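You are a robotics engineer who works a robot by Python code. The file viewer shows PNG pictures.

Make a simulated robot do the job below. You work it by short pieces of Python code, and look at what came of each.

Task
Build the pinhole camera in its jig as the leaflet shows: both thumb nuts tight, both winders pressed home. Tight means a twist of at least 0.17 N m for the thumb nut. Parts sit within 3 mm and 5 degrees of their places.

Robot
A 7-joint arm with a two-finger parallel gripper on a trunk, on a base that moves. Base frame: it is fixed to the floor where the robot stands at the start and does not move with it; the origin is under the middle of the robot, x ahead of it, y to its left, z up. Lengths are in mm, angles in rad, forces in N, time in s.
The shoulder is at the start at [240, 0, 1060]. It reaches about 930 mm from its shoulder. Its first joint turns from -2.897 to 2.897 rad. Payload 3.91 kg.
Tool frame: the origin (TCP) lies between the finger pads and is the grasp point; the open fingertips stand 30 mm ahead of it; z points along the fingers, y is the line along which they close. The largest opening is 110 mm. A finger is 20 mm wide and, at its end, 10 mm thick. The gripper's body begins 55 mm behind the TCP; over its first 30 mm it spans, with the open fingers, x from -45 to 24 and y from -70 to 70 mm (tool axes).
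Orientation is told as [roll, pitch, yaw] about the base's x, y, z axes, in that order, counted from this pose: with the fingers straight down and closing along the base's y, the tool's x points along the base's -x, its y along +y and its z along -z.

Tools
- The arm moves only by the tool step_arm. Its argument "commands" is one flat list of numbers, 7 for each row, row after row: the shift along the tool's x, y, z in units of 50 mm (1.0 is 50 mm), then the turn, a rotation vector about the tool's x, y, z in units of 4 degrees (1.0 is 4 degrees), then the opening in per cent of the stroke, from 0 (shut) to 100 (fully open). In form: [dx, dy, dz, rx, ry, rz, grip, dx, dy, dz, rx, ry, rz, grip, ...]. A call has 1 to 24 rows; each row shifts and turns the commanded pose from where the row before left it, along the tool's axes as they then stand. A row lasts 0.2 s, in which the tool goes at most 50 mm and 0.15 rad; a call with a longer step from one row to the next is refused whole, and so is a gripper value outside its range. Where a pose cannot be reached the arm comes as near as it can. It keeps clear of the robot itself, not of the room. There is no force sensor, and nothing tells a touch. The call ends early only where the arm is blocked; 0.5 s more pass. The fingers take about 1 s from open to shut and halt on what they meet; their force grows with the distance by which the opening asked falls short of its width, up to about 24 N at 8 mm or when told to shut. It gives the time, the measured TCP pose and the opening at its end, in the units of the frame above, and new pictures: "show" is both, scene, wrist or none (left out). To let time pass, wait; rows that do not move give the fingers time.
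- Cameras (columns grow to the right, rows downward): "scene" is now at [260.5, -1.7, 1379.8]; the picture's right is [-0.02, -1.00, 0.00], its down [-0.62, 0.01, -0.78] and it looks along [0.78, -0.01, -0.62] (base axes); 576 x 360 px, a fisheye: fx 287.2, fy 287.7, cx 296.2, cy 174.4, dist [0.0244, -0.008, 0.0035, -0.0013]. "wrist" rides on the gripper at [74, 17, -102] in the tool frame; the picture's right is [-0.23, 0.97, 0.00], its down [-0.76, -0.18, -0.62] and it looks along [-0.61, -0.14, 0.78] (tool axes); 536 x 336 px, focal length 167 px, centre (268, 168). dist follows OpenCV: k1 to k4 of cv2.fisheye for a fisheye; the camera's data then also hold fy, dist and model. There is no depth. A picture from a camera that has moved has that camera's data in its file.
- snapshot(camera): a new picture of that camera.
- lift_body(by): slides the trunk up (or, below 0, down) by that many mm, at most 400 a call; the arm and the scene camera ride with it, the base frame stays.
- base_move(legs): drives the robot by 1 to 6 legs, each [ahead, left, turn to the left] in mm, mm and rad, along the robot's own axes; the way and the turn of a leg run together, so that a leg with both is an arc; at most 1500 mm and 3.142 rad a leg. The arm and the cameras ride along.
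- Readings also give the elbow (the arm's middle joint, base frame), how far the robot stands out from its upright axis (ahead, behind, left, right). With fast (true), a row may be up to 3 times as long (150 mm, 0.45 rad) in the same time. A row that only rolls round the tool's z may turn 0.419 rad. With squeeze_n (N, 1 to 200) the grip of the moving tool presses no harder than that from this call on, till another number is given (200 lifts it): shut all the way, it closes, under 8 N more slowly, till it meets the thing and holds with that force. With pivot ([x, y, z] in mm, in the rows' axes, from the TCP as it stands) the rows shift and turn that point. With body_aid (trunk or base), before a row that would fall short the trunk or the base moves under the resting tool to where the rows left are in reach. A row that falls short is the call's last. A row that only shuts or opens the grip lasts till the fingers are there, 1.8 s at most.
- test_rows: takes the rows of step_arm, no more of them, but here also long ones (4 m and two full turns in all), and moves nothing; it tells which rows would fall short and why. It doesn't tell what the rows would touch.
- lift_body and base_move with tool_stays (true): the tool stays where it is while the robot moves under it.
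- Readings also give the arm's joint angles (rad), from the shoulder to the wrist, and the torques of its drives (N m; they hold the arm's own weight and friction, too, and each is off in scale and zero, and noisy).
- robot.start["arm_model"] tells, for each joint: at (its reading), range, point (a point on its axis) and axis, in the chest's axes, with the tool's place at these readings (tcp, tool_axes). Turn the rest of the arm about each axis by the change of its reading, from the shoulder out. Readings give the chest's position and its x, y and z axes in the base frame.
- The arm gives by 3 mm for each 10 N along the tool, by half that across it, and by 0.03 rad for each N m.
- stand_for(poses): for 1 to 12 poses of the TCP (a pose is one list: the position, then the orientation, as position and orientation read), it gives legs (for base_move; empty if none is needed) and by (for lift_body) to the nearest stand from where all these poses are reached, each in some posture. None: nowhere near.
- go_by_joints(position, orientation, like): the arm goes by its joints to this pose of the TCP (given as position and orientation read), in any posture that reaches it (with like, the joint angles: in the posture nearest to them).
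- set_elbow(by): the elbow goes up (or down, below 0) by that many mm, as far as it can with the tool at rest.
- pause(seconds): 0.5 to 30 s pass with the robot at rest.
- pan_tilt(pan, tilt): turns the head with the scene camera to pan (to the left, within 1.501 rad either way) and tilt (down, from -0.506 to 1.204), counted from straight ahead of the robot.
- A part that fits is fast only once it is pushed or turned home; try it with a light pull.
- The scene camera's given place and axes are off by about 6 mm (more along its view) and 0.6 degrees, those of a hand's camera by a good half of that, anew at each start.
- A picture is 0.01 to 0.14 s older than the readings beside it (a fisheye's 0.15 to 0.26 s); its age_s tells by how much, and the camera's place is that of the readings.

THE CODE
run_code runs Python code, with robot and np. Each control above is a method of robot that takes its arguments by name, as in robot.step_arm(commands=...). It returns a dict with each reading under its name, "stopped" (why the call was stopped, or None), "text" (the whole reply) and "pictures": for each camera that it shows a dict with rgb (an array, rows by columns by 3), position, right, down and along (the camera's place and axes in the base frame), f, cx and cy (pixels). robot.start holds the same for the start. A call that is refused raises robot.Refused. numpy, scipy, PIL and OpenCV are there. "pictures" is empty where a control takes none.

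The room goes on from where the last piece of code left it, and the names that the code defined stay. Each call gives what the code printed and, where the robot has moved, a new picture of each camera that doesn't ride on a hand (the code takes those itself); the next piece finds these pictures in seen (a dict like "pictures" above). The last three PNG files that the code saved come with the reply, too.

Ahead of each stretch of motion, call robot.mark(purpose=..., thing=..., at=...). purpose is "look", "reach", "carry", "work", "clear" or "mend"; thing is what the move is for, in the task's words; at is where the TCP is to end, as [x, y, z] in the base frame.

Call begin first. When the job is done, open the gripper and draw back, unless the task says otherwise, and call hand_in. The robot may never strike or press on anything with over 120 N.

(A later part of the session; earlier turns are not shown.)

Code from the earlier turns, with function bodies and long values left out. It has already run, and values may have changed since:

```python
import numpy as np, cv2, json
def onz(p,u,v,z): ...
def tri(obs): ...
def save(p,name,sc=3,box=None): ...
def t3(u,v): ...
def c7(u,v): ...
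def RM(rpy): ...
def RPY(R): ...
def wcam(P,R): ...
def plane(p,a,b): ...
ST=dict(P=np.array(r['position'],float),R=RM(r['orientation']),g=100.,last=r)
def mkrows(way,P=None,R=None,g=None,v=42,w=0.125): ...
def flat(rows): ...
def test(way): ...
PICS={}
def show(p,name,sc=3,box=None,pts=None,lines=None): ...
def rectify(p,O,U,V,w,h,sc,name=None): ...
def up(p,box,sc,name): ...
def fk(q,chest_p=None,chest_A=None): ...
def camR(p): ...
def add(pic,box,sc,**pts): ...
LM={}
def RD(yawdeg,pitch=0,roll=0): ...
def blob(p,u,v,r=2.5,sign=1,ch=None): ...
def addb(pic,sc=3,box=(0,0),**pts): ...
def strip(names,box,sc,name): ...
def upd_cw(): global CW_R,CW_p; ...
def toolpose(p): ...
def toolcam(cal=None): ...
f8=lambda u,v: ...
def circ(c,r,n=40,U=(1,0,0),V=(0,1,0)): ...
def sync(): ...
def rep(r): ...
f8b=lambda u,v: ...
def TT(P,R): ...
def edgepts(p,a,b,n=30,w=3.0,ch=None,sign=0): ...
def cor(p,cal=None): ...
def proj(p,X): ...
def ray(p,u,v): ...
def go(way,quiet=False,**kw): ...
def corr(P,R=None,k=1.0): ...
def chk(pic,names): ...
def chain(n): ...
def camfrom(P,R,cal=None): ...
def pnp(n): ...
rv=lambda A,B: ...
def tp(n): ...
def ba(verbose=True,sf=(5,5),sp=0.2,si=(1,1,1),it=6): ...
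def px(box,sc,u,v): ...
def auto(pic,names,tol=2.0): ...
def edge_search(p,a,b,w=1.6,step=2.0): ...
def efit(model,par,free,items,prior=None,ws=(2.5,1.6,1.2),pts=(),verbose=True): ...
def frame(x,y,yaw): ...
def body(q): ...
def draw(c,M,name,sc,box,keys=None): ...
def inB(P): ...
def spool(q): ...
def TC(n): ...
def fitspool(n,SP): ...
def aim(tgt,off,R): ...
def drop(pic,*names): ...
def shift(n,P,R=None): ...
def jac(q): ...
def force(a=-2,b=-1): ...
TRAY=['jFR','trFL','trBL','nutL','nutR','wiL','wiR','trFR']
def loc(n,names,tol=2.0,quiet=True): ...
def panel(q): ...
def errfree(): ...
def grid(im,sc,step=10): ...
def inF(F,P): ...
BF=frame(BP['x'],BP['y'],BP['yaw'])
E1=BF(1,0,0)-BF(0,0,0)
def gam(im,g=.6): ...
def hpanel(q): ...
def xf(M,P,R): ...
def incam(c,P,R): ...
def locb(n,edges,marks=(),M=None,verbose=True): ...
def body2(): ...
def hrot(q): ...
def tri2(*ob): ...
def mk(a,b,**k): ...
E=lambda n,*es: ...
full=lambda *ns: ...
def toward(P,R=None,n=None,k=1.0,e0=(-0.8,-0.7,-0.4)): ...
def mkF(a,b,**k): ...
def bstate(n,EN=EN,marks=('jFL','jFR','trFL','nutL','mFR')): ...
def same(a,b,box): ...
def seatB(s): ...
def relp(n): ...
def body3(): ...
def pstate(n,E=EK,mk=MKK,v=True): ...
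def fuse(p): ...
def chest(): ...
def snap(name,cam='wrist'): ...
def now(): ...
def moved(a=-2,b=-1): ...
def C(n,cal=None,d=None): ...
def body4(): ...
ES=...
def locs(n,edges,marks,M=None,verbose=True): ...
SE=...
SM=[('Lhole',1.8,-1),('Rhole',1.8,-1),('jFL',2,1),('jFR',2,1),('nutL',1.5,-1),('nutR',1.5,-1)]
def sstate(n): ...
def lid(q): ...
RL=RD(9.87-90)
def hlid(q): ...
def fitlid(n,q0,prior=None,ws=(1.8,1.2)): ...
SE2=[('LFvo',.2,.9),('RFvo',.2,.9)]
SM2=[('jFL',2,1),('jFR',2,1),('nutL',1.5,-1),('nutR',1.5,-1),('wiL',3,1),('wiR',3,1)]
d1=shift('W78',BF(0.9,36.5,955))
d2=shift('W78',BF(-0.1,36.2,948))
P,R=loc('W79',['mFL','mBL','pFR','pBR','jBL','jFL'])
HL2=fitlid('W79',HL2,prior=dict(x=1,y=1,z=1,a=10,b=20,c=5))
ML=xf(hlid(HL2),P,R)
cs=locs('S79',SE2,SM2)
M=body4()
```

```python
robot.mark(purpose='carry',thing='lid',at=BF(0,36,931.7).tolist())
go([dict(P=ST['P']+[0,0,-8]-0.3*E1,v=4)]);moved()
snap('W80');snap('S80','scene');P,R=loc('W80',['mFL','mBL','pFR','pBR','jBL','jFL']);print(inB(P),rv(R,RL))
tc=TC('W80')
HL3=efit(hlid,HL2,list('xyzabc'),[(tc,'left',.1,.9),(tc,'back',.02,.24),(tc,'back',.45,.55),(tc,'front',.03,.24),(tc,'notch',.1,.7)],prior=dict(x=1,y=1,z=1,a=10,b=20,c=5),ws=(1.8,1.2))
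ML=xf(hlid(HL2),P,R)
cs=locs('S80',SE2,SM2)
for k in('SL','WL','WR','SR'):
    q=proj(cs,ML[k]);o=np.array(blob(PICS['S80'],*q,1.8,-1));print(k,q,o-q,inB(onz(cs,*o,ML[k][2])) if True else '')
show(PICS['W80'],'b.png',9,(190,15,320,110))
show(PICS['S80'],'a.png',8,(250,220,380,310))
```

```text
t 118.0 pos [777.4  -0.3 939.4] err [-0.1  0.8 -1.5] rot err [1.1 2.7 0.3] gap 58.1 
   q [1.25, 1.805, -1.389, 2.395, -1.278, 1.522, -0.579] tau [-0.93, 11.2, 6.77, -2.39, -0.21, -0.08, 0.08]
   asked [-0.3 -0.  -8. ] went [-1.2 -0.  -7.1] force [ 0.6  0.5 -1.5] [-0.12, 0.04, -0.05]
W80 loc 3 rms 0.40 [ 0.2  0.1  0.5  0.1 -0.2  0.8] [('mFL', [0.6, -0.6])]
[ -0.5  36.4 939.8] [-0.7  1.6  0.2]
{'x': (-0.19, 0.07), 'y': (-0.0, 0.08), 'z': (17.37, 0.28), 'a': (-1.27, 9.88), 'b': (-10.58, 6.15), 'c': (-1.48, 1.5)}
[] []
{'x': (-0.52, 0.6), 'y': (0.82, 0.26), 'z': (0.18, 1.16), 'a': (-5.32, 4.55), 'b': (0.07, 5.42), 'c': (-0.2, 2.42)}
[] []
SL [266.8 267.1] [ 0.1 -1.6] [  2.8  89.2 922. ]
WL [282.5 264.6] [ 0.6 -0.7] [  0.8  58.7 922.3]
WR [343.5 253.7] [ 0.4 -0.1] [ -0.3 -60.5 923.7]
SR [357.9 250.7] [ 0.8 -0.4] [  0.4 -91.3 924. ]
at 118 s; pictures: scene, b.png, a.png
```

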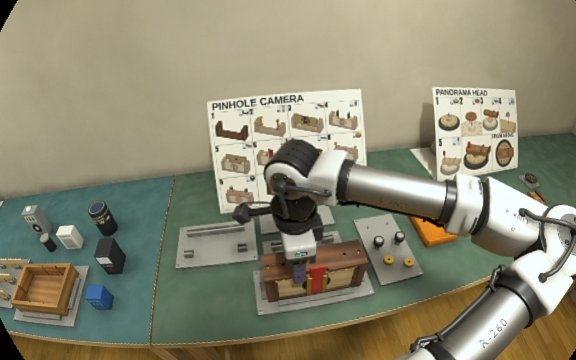

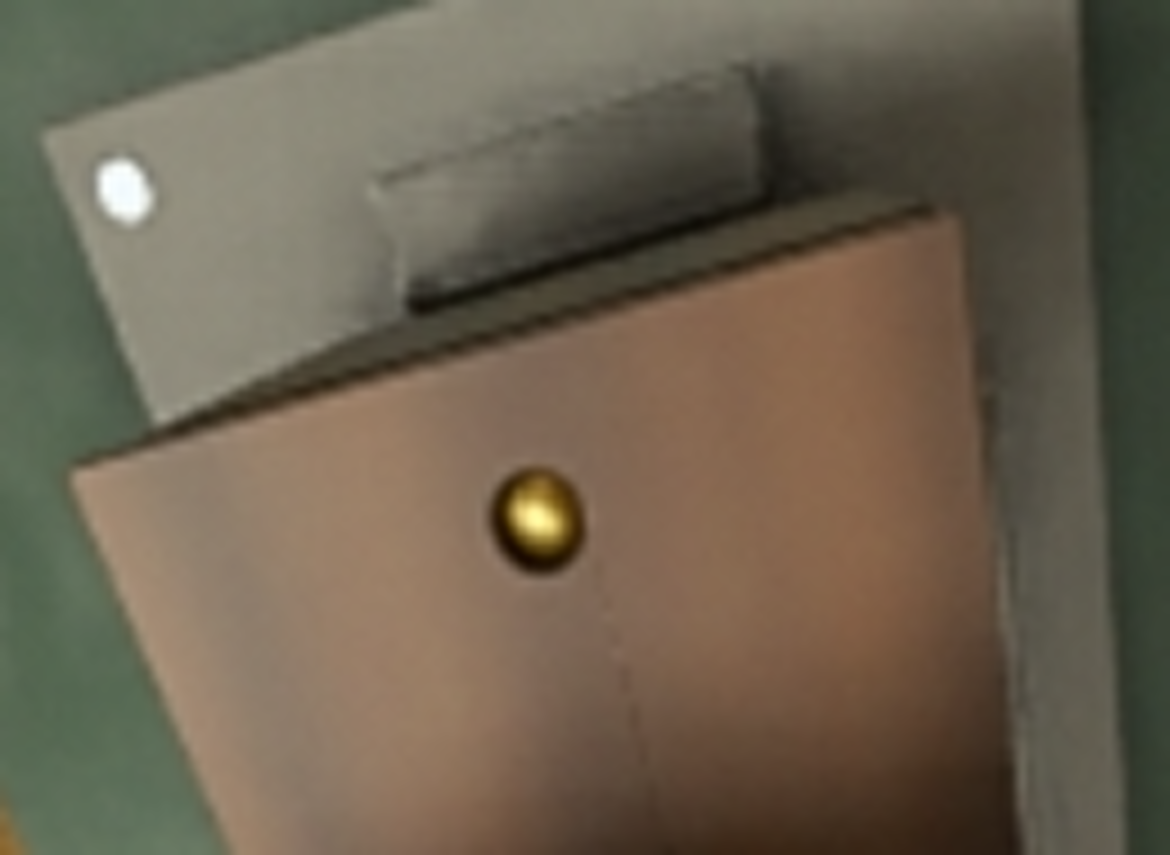

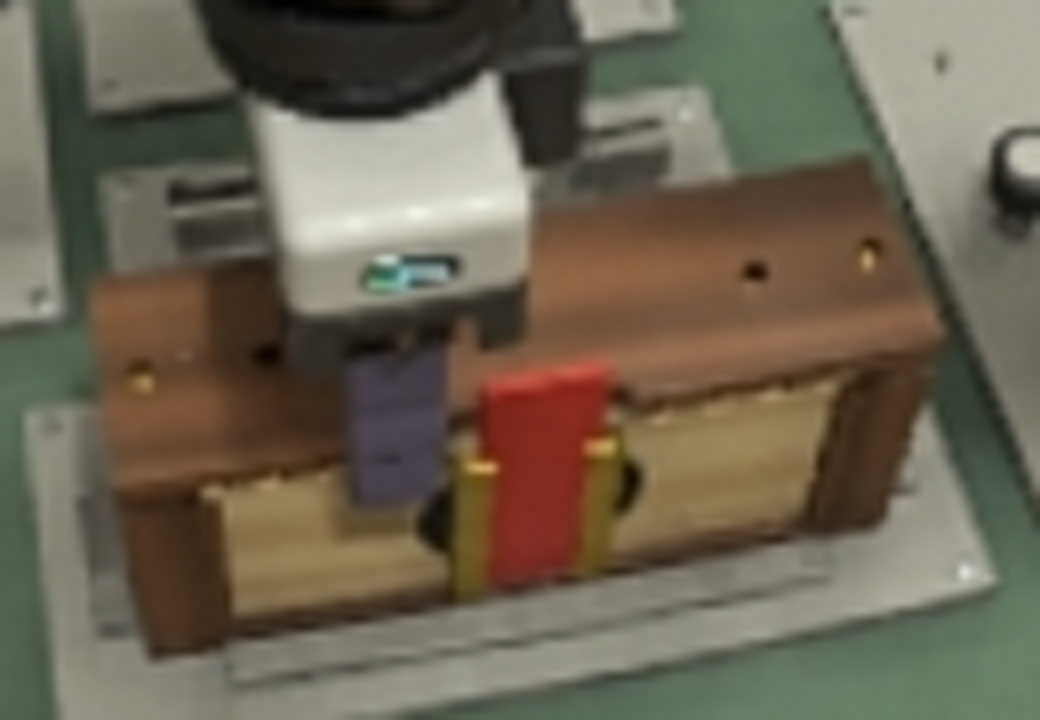

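```python
robot.mark(purpose='carry',thing='lid',at=BF(0,36,931.7).tolist())
go([dict(P=ST['P']+[0,0,-10.3]+0.2*E1,v=5.2)]);moved()
snap('W81');snap('S81','scene');P,R=loc('W81',['mFL','mBL','pFR','pBR','jBL','jFL']);print(inB(P),rv(R,RL))
tc=TC('W81')
HL3=efit(hlid,HL2,list('xyzabc'),[(tc,'left',.1,.9),(tc,'back',.02,.24),(tc,'back',.45,.55),(tc,'front',.03,.24),(tc,'notch',.1,.7)],prior=dict(x=1,y=1,z=1,a=10,b=20,c=5),ws=(1.8,1.2))
ML=xf(hlid(HL3),P,R)
for k in('SL','SR'):print(k,inB(ML[k]))
show(PICS['W81'],'b.png',9,(190,15,320,110))
show(PICS['S81'],'a.png',8,(250,220,380,310))
```

```text
t 118.7 pos [778.   -0.5 931.8] err [0.3 0.6 1.2] rot err [1.7 2.1 0.9] gap 58.1 
   q [1.246, 1.798, -1.412, 2.398, -1.3, 1.51, -0.576] tau [-0.06, 10.51, 4.6, -1.9, -0.18, 0.27, -0.02]
   asked [  0.2  -0.  -10.3] went [ 0.5 -0.2 -7.6] force [-0.9 -2.6 -6.3] [0.25, 0.07, 0.09]
W81 loc 3 rms 0.23 [ 0.2  0.6  1.   0.4 -0.1  1.5] []
[  0.   36.6 932.7] [0.  1.1 1.5]
{'x': (-0.28, 0.07), 'y': (0.02, 0.09), 'z': (17.21, 0.28), 'a': (-1.25, 9.88), 'b': (-11.99, 6.19), 'c': (-2.08, 1.53)}
[] []
SL [ -0.2  90.  914.9]
SR [  0.5 -89.3 917. ]
at 119 s; pictures: scene, b.png, a.png
```

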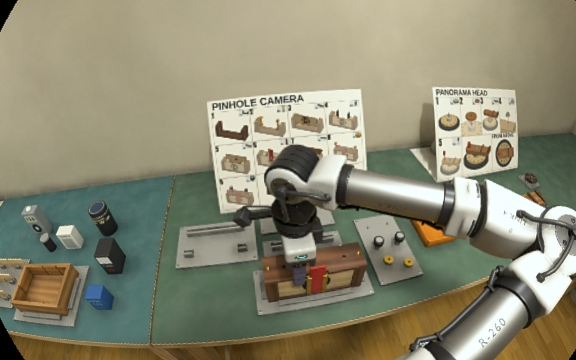

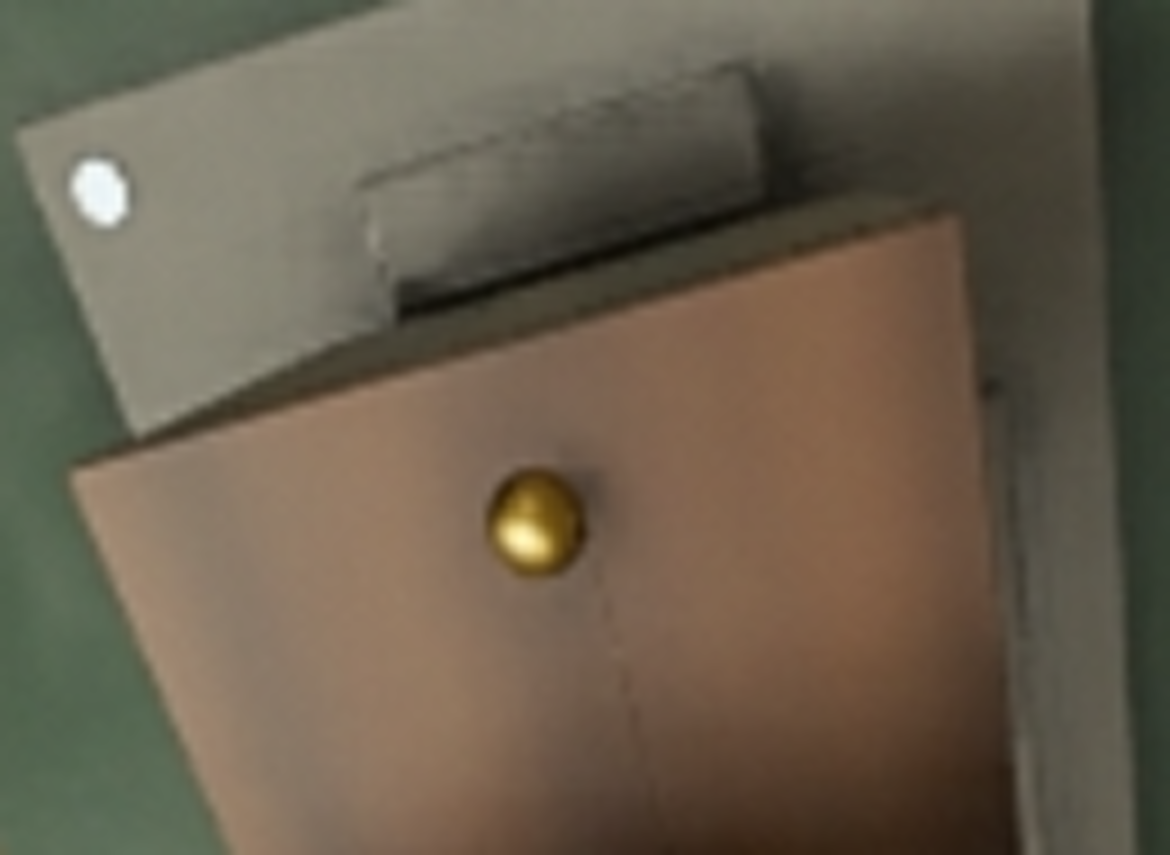

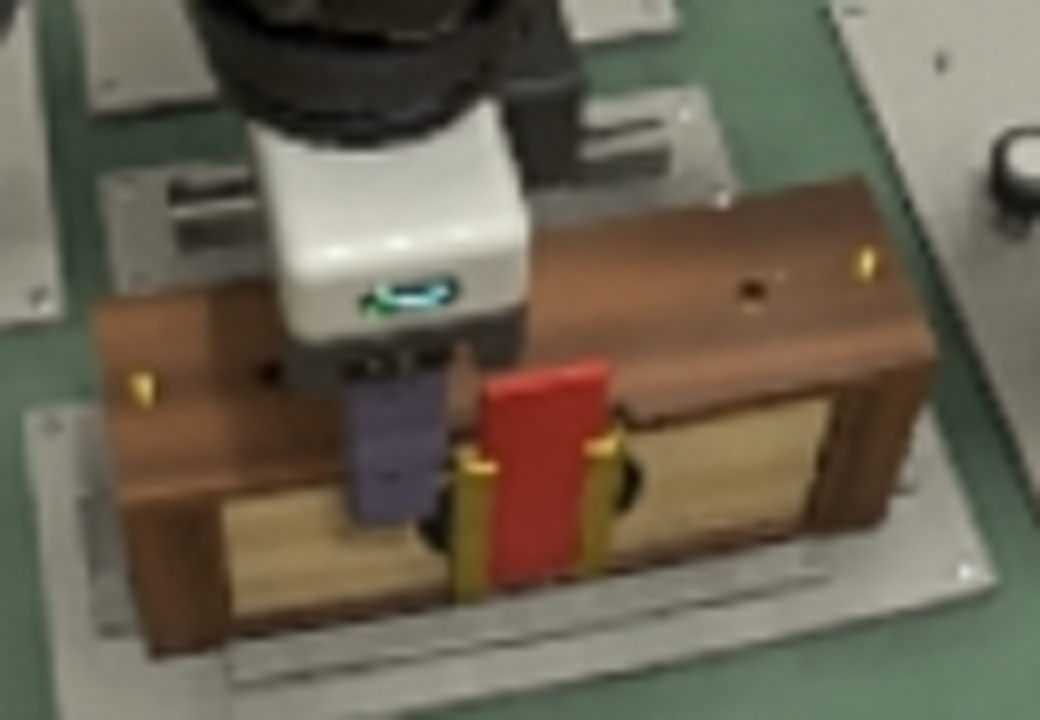

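```python
for k in('lidSL','lidSR','lidWL','lidWR'): LM.pop(k,None)
P0=ST['P'].copy()
way1=[dict(P=P0+[0,0,2.5],g=66,n=1),dict(P=P0+[0,0,4],g=66,n=1),dict(P=P0+[0,0,50],g=66,v=25)]
nL=LM['nutL'].copy()
RN=RD(10)
hov=np.array([nL[0],nL[1],885])+[0.3,0.4,1.5]
way2=[dict(P=BF(0,-60,990),R=RD(-45),g=45,v=30,w=.149),dict(P=BF(8,-150,965),R=RD(-12),g=36,v=30,w=.149),dict(P=hov+[0,0,18],R=RN,g=34,v=30,w=.149),dict(P=hov,g=34,v=18)]
print(inB(hov));print(test(way1+way2))
robot.mark(purpose='clear',thing='lid',at=(P0+[0,0,50]).tolist())
go(way1)
robot.mark(purpose='reach',thing='thumb nut',at=[nL[0],nL[1],862])
go(way2)
snap('W82');snap('S82','scene')
P,R=loc('W82',TRAY+['jBR','mFR','mBR']);print(P,rv(R,RN))
show(PICS['W82'],'b.png',2.5)
show(PICS['S82'],'a.png',6,(250,200,430,320))
```

```text
[  15.  -183.4  886.5]
17 rows every row is in reach
None
t 120.0 pos [777.3  -0.4 980.7] err [-0.4  0.7  0.1] rot err [ 1.1  2.5 -1. ] gap 72.0 
   q [1.257, 1.847, -1.279, 2.354, -1.171, 1.576, -0.597] tau [-1.05, 11.76, 6.87, -3.36, -0.04, 0.05, 0.0]
t 123.1 pos [ 831.6 -212.3  884.4] err [ 1.1  1.7 -2.1] rot err [ 1.3  4.2 -3.3] gap 37.0 
   q [1.557, 1.56, -1.484, 2.061, -1.536, 1.655, -2.803] tau [-0.26, 15.09, 8.47, -0.25, -0.07, 0.05, 0.1]
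W82 loc 8 rms 0.62 [ 0.1 -0.3  0.4  0.6 -0.3  0.1] [('trFL', [0.2, 0.6]), ('nutL', [-0.5, -0.1]), ('wiL', [-0.1, -1.7]), ('jBR', [0.3, 1.2]), ('mFR', [0.8, 0.0])]
[ 831.7 -212.6  884.9] [ 1.9  3.9 -3.2]
at 123 s; pictures: scene, b.png, a.png
```

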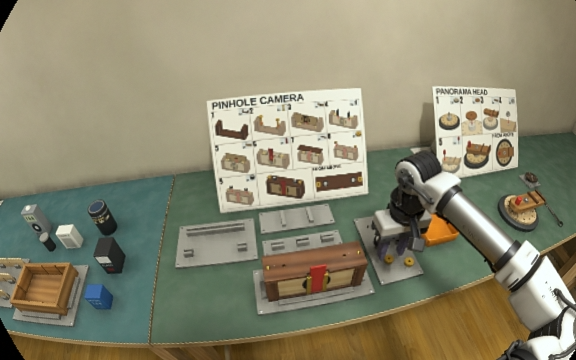

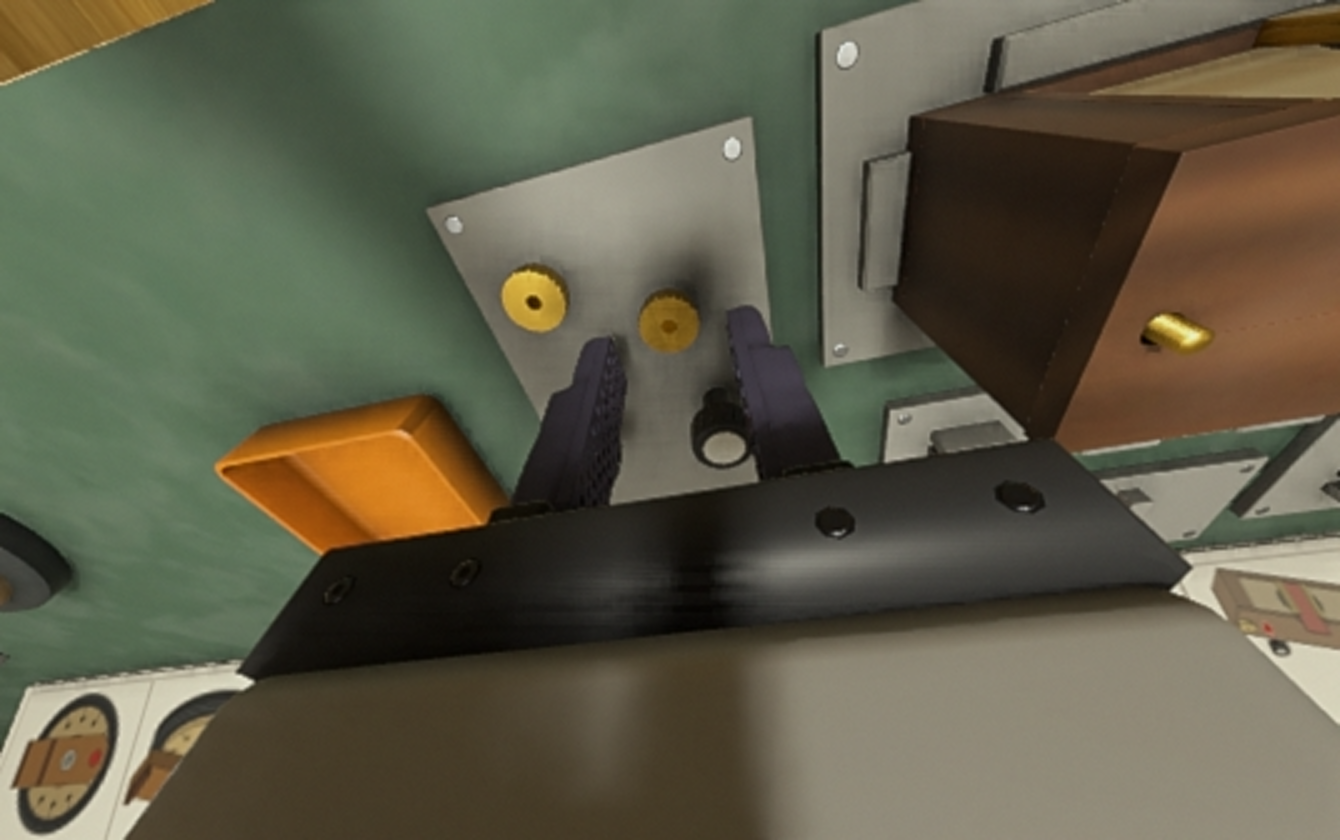

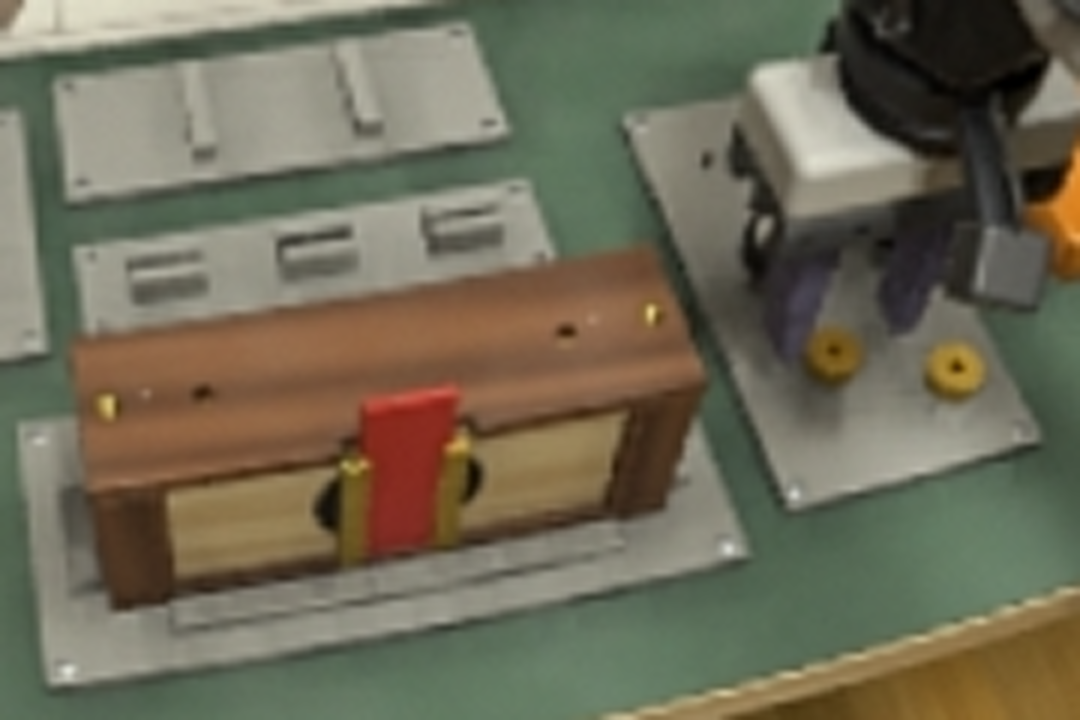

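```python
P,R=loc('W82',['jFR','trFL','trFR','nutR','nutL','mFR']);print(P,rv(R,RN))
show(PICS['W82'],'b.png',12,(195,95,305,195))
c=C('W82')
M={}
for z in(914.3,918,922):
    q=circ(BF(-0.2,-89.8,z),2.8,12)
    for i in range(12):M['s%d_%d'%(z,i)]=(q[i],q[(i+1)%12])
M['e1']=(BF(-29.3,-99.7,914.3),BF(29.3,-99.7,914.3));M['e2']=(BF(-29.3,-99.7,906.1),BF(29.3,-99.7,906.1));M['e3']=(BF(-29.3,-99.7,914.3),BF(-29.3,-20,914.3))
draw(c,M,'c.png',9,(405,40,536,180))
```

```text
W82 loc 6 rms 0.36 [ 0.1 -0.3  0.4  0.4 -0.2  0.3] [('trFL', [0.2, 0.5]), ('nutL', [-0.5, -0.2]), ('mFR', [0.8, 0.0])]
[ 831.7 -212.6  884.9] [ 1.7  4.  -3.1]
at 123 s; pictures: b.png, c.png
```

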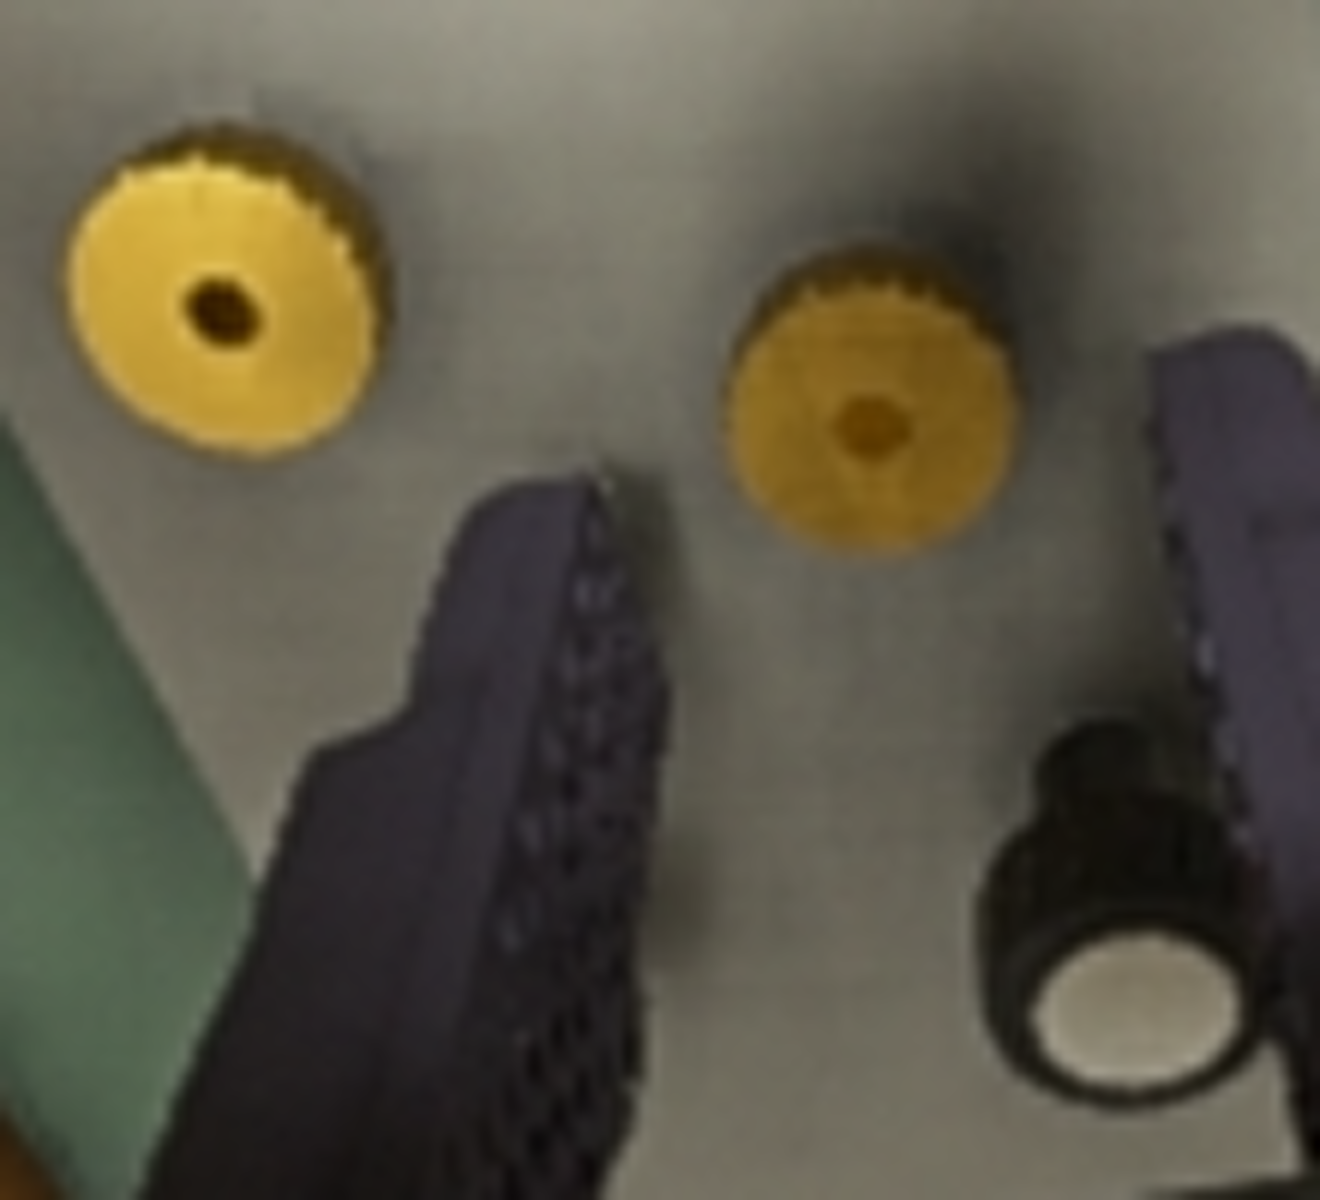

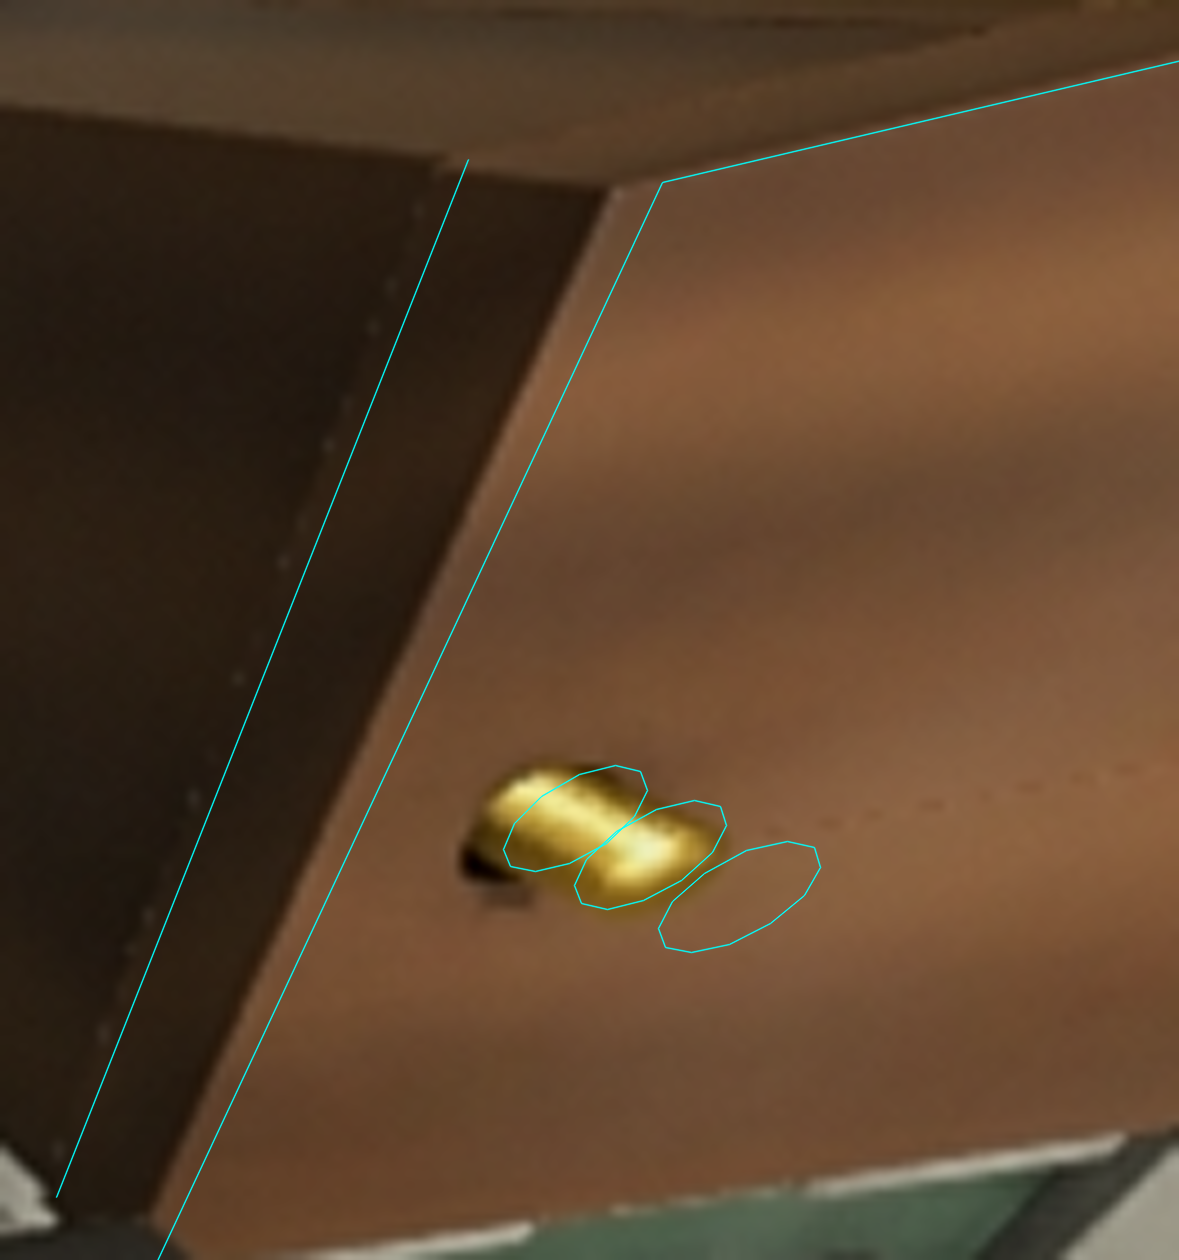

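```python
def nut(q):
    M={};top=np.array([q['x'],q['y'],q['z']]);ax=np.array([q.get('tx',0)/1000,q.get('ty',0)/1000,q.get('s',-1.)]);ax=ax/np.linalg.norm(ax)
    U=np.cross([0,1,0],ax);U/=np.linalg.norm(U);V=np.cross(ax,U)
    for n,c in(('t',top),('b',top+ax*q['h'])):
        P=circ(c,q['r'],24,U,V)
        for i in range(24): M[n+str(i)]=(P[i],P[i+1])
    M['hole']=top;M['foot']=top+ax*q['h'];return M
def nutedges(c,q,top_all=True,skip=()):
    M=nut(q);out=[];cp=np.array(c['position'])
    for i in range(24):
        if i in skip: continue
        A,B=M['t%d'%i];m=(A+B)/2;n=m-M['hole'];n/=np.linalg.norm(n);v=cp-m;v/=np.linalg.norm(v);f=n@v
        if f<0.05 or top_all: out.append((c,'t%d'%i,0,1))
        if f>0.3: out.append((c,'b%d'%i,0,1))
    return out
c=C('W82');NQ={}
for k in('nutL','nutR'):
    q=dict(x=LM[k][0],y=LM[k][1],z=840.2,r=12,h=9)
    q=efit(nut,q,['x','y','z','r','h'],nutedges(c,q),prior=dict(z=.4),ws=(1.8,1.2));NQ[k]=q
M={**{'L'+k:v for k,v in nut(NQ['nutL']).items()},**{'R'+k:v for k,v in nut(NQ['nutR']).items()}}
draw(c,M,'b.png',12,(195,95,305,150))
```

```text
{'x': (829.97, 0.2), 'y': (-214.15, 0.06), 'z': (840.2, 0.4), 'r': (10.91, 0.05), 'h': (8.02, 0.33)}
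[] []
{'x': (818.19, 0.17), 'y': (-261.34, 0.16), 'z': (840.2, 0.4), 'r': (11.02, 0.05), 'h': (8.28, 0.24)}
[] []
at 123 s; pictures: b.png
```

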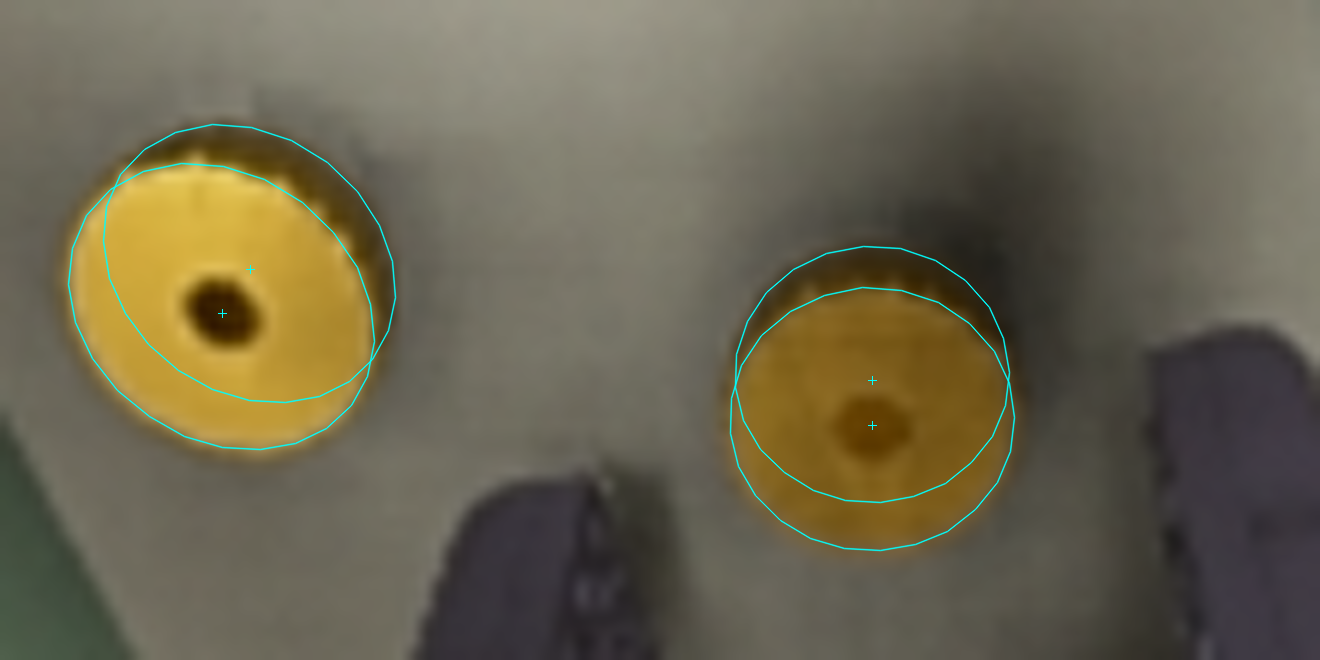

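```python
from PIL import Image
cand=[]
for n,p in PICS.items():
    if n[0]!='W': continue
    try: c=C(n)
    except Exception as e: continue
    for k in('nutL','nutR'):
        X=LM[k];v=np.array(c['position'])-X
        if (X-np.array(c['position']))@np.array(c['along'])<20: continue
        q=proj(c,X);el=np.degrees(np.arcsin(v[2]/np.linalg.norm(v)))
        if 15<q[0]<520 and 15<q[1]<205-0.1*(q[0]-100): cand.append((round(el),round(np.linalg.norm(v)),n,k,np.round(q).tolist()))
cand.sort();print(cand[:25])
tiles=[]
for el,d,n,k,q in cand[:24]:
    im=Image.fromarray(np.asarray(PICS[n]['rgb'])).crop((q[0]-16,q[1]-16,q[0]+16,q[1]+16)).resize((224,224),Image.BICUBIC);tiles.append(np.asarray(im))
while len(tiles)%6:tiles.append(np.zeros_like(tiles[0]))
Image.fromarray(np.vstack([np.hstack(tiles[i:i+6]) for i in range(0,len(tiles),6)])).save('a.png')
show(PICS['W77'],'b.png',2.5)
show(PICS['W81'],'c.png',6,(400,60,536,260))
```

```text
[(33, 349, 'W41', 'nutR', [76.0, 155.0]), (33, 349, 'W42', 'nutR', [75.0, 155.0]), (34, 352, 'W40', 'nutR', [79.0, 152.0]), (37, 319, 'W41', 'nutL', [114.0, 160.0]), (37, 319, 'W42', 'nutL', [114.0, 160.0]), (37, 368, 'W43', 'nutR', [94.0, 144.0]), (38, 322, 'W40', 'nutL', [117.0, 157.0]), (38, 595, 'W1', 'nutR', [139.0, 169.0]), (40, 339, 'W43', 'nutL', [128.0, 149.0]), (40, 383, 'W39', 'nutR', [106.0, 135.0]), (40, 567, 'W1', 'nutL', [156.0, 169.0]), (41, 254, 'W7', 'nutR', [185.0, 178.0]), (41, 257, 'W6', 'nutR', [185.0, 178.0]), (41, 388, 'W38', 'nutR', [111.0, 132.0]), (42, 284, 'W51b', 'nutR', [130.0, 141.0]), (42, 284, 'W52', 'nutR', [130.0, 141.0]), (42, 286, 'W51', 'nutR', [130.0, 140.0]), (42, 287, 'W50', 'nutR', [131.0, 140.0]), (42, 390, 'W37', 'nutR', [112.0, 130.0]), (44, 354, 'W27', 'nutL', [307.0, 183.0]), (44, 355, 'W39',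 'nutL', [138.0, 139.0]), (45, 273, 'W19', 'nutL', [294.0, 183.0]), (45, 310, 'W65', 'nutL', [233.0, 183.0]), (45, 361, 'W38', 'nutL', [142.0, 137.0]), (46, 232, 'W17', 'nutR', [160.0, 144.0])]
at 123 s; pictures: a.png, b.png, c.png
```

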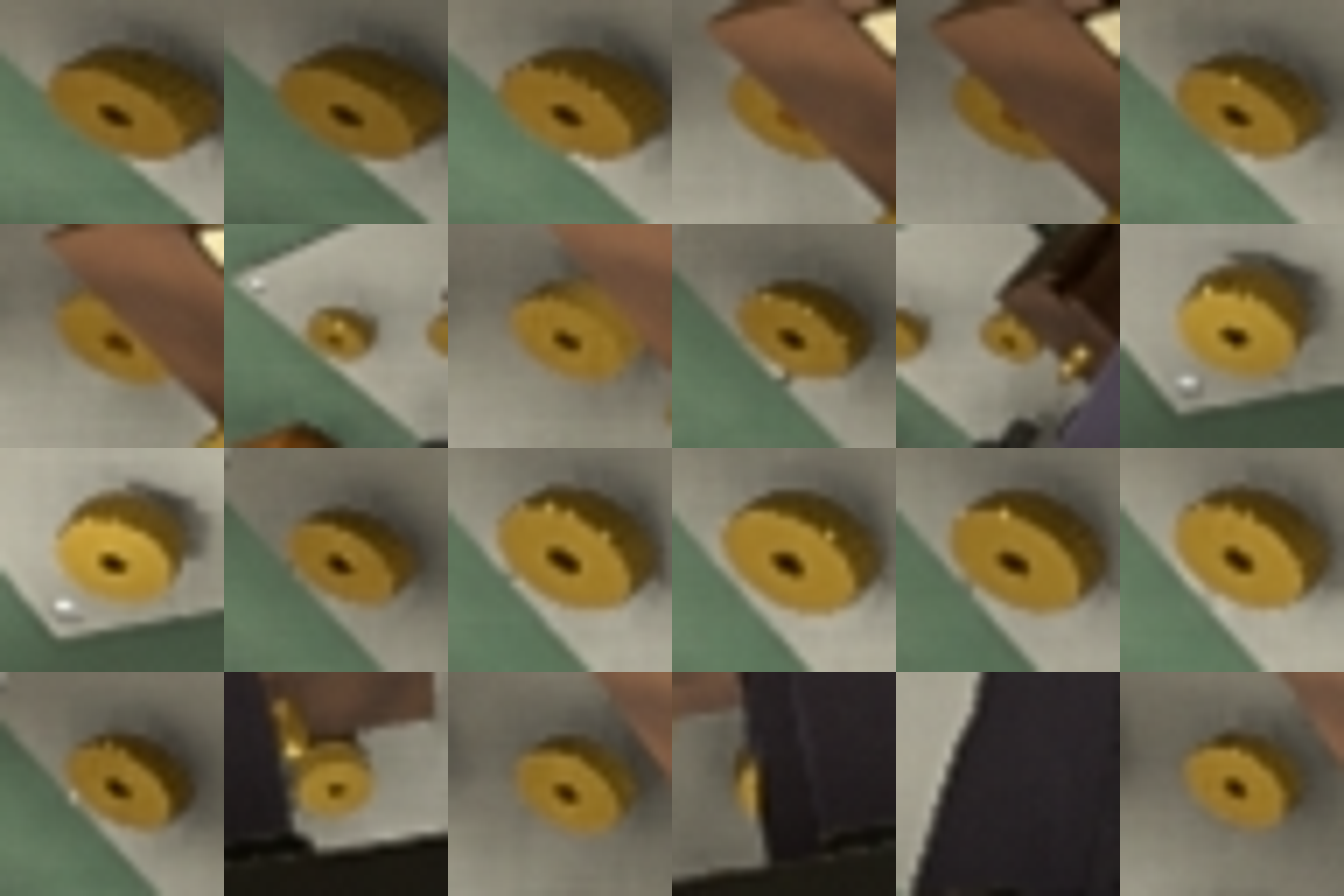

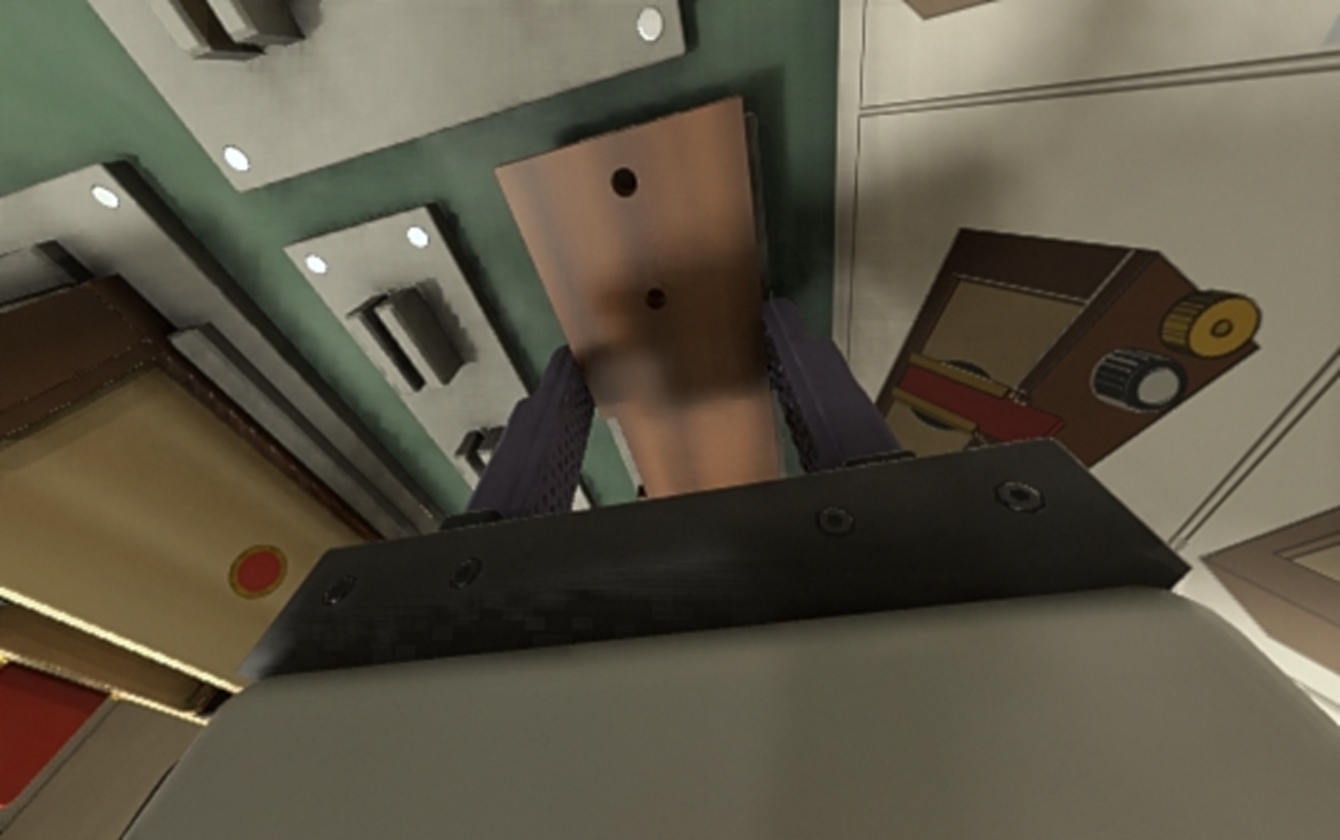

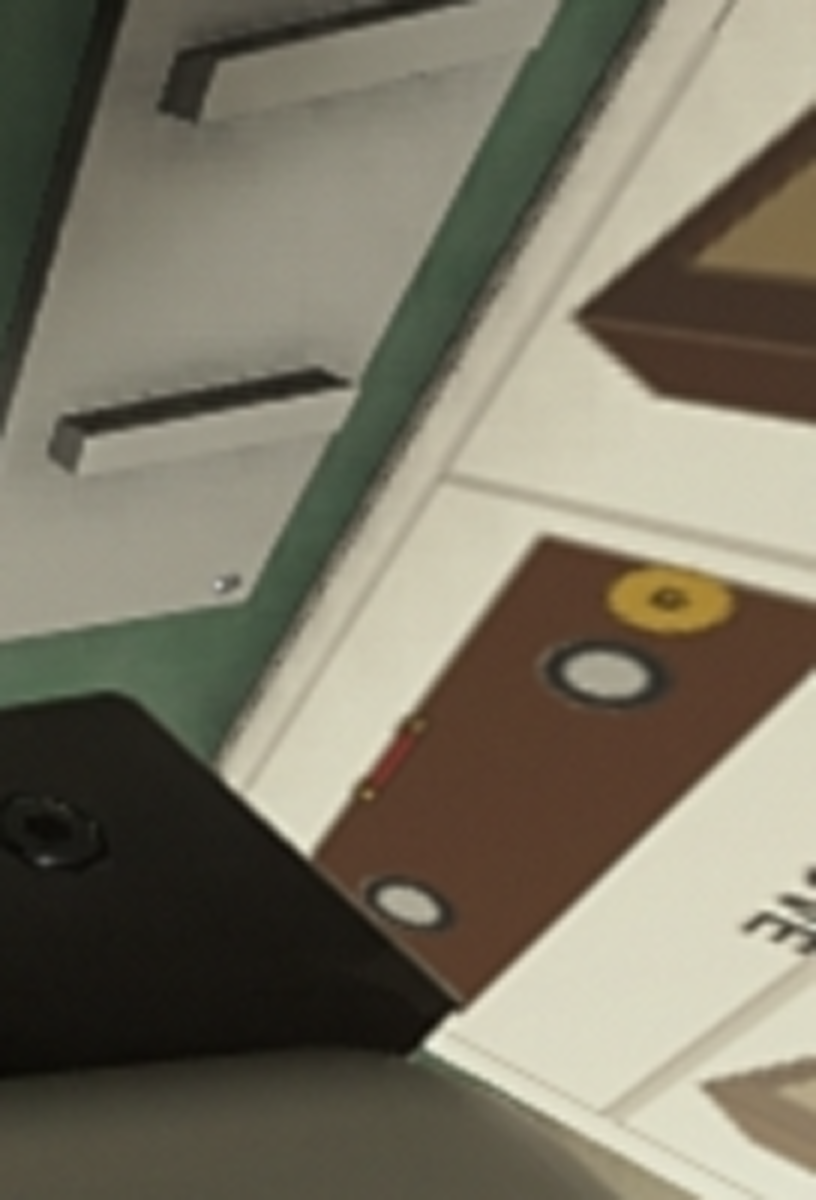

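```python
tg=np.array([NQ['nutL']['x'],NQ['nutL']['y'],863.2])
d=toward(tg,RN,'W82',k=0.7,e0=(0.2,0.6,-2.0))
print(d['P']-tg, rv(d['R'],RN))
robot.mark(purpose='reach',thing='thumb nut',at=tg.tolist())
go([dict(P=d['P']+[0,0,7],R=d['R'],g=30,v=16),dict(P=d['P'],g=30,v=7)])
snap('W83');P,R=loc('W83',['jFR','trFL','trFR','nutR','mFR']);print(P,P-tg,rv(R,RN))
def fitnut(n,q0,prior=None,free='xyz',skip=()):
    tc=TC(n);return efit(nut,q0,list(free),nutedges(tc,q0,skip=skip),prior=prior or dict(x=3,y=3,z=3),ws=(2,1.3,1.1))
o=R.T@(np.array([NQ['nutL']['x'],NQ['nutL']['y'],840.2])-P);print(o)
HN=fitnut('W83',dict(x=o[0],y=o[1],z=o[2],r=10.97,h=8.1,s=1.),prior=dict(x=2,y=2,z=.5))
draw(TC('W83'),nut(HN),'b.png',9,(215,100,325,190))
```

```text
[-0.9 -1.2  1.7] [-0.6 -1.7  0.8]
t 124.3 pos [ 830.1 -216.4  863.2] err [ 1.  -1.1 -1.7] rot err [0.8 1.6 0.4] gap 33.2 
   q [1.569, 1.536, -1.527, 2.065, -1.581, 1.625, -2.817] tau [-0.57, 14.82, 8.45, -0.09, -0.11, 0.03, 0.05]
W83 loc 5 rms 0.46 [ 0.   0.5  0.4  1.4 -0.9 -0.1] [('trFR', [0.4, -0.6]), ('mFR', [0.7, 0.7])]
[ 830.1 -215.9  863.7] [ 0.1 -1.8  0.5] [ 1.6 -1.   1.1]
[-0.1  1.7 23.5]
{'x': (0.19, 0.19), 'y': (1.76, 0.06), 'z': (22.1, 0.34)}
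[('b3', 2, 0.36)] []
at 124 s; pictures: scene, b.png
```

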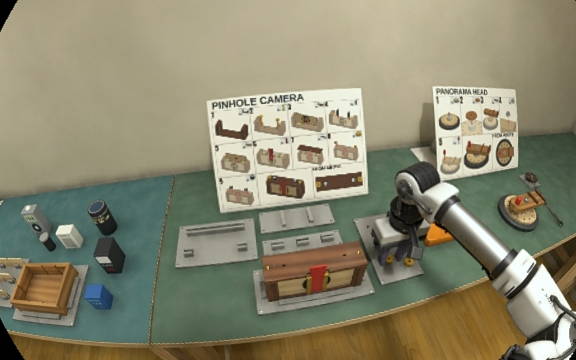

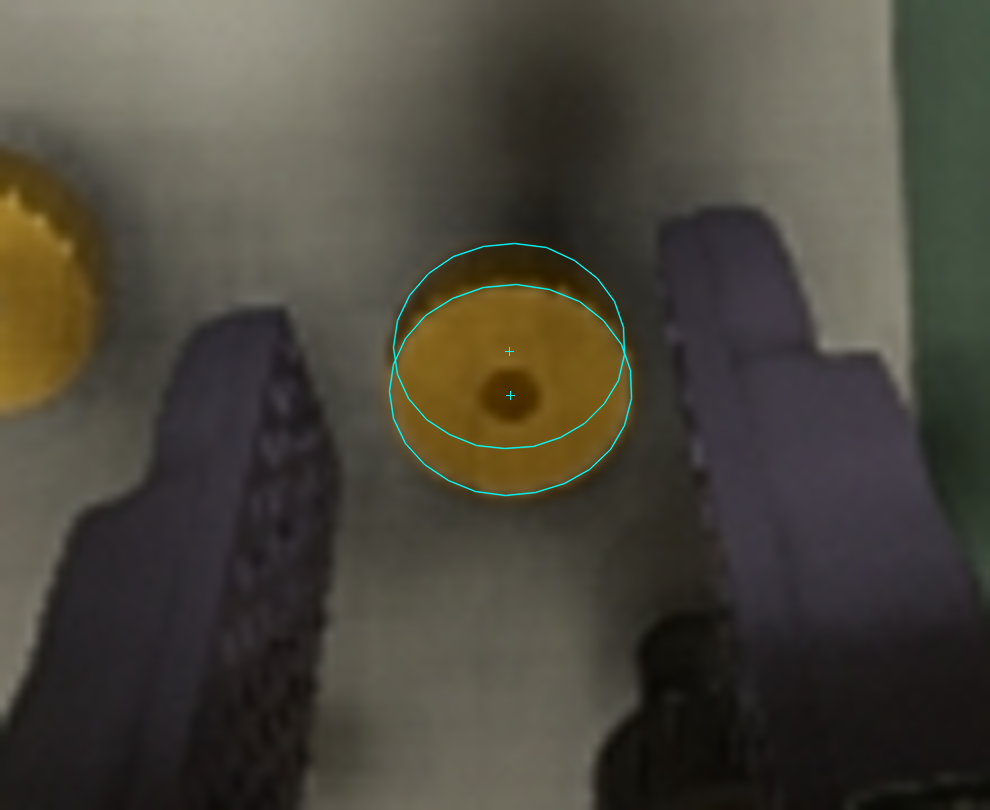

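```python
robot.mark(purpose='reach',thing='thumb nut',at=tg.tolist())
go([dict(P=ST['P']+ST['R']@np.array([0,1.5,0.2]),g=25,n=1),dict(g=0,n=1)]);moved()
snap('W84');P,R=loc('W84',['jFR','trFL','trFR','nutR','mFR']);print(P,P-tg,rv(R,RN))
HN=fitnut('W84',dict(x=0,y=0,z=23,r=10.97,h=8.1,s=1.),prior=dict(x=2,y=2,z=.5),skip=(4,5,6,7,16,17,18,19))
draw(TC('W84'),nut(HN),'b.png',12,(230,110,310,175))
```

```text
t 125.2 pos [ 828.9 -213.9  863.2] err [ 0.1  0.  -1.5] rot err [0.7 1.4 1.2] gap 20.9 
   q [1.569, 1.536, -1.527, 2.072, -1.581, 1.625, -2.812] tau [-0.63, 14.42, 8.43, -0.16, -0.12, 0.0, 0.05]
   asked [-0.   1.5 -0.2] went [-0.7  2.7  0. ] force [ 0.3 -0.1 -0.5] [0.03, 0.02, -0.0]
W84 loc 5 rms 0.44 [ 0.2 -0.1  0.4  1.1 -0.8 -0.2] [('trFL', [0.2, 0.5]), ('trFR', [0.4, -0.6]), ('mFR', [0.4, 0.8])]
[ 829.1 -213.9  863.6] [-0.8  0.2  0.4] [ 1.3 -1.1  1.8]
{'x': (-0.44, 0.22), 'y': (0.08, 0.08), 'z': (22.28, 0.39)}
[] []
at 125 s; pictures: scene, b.png
```

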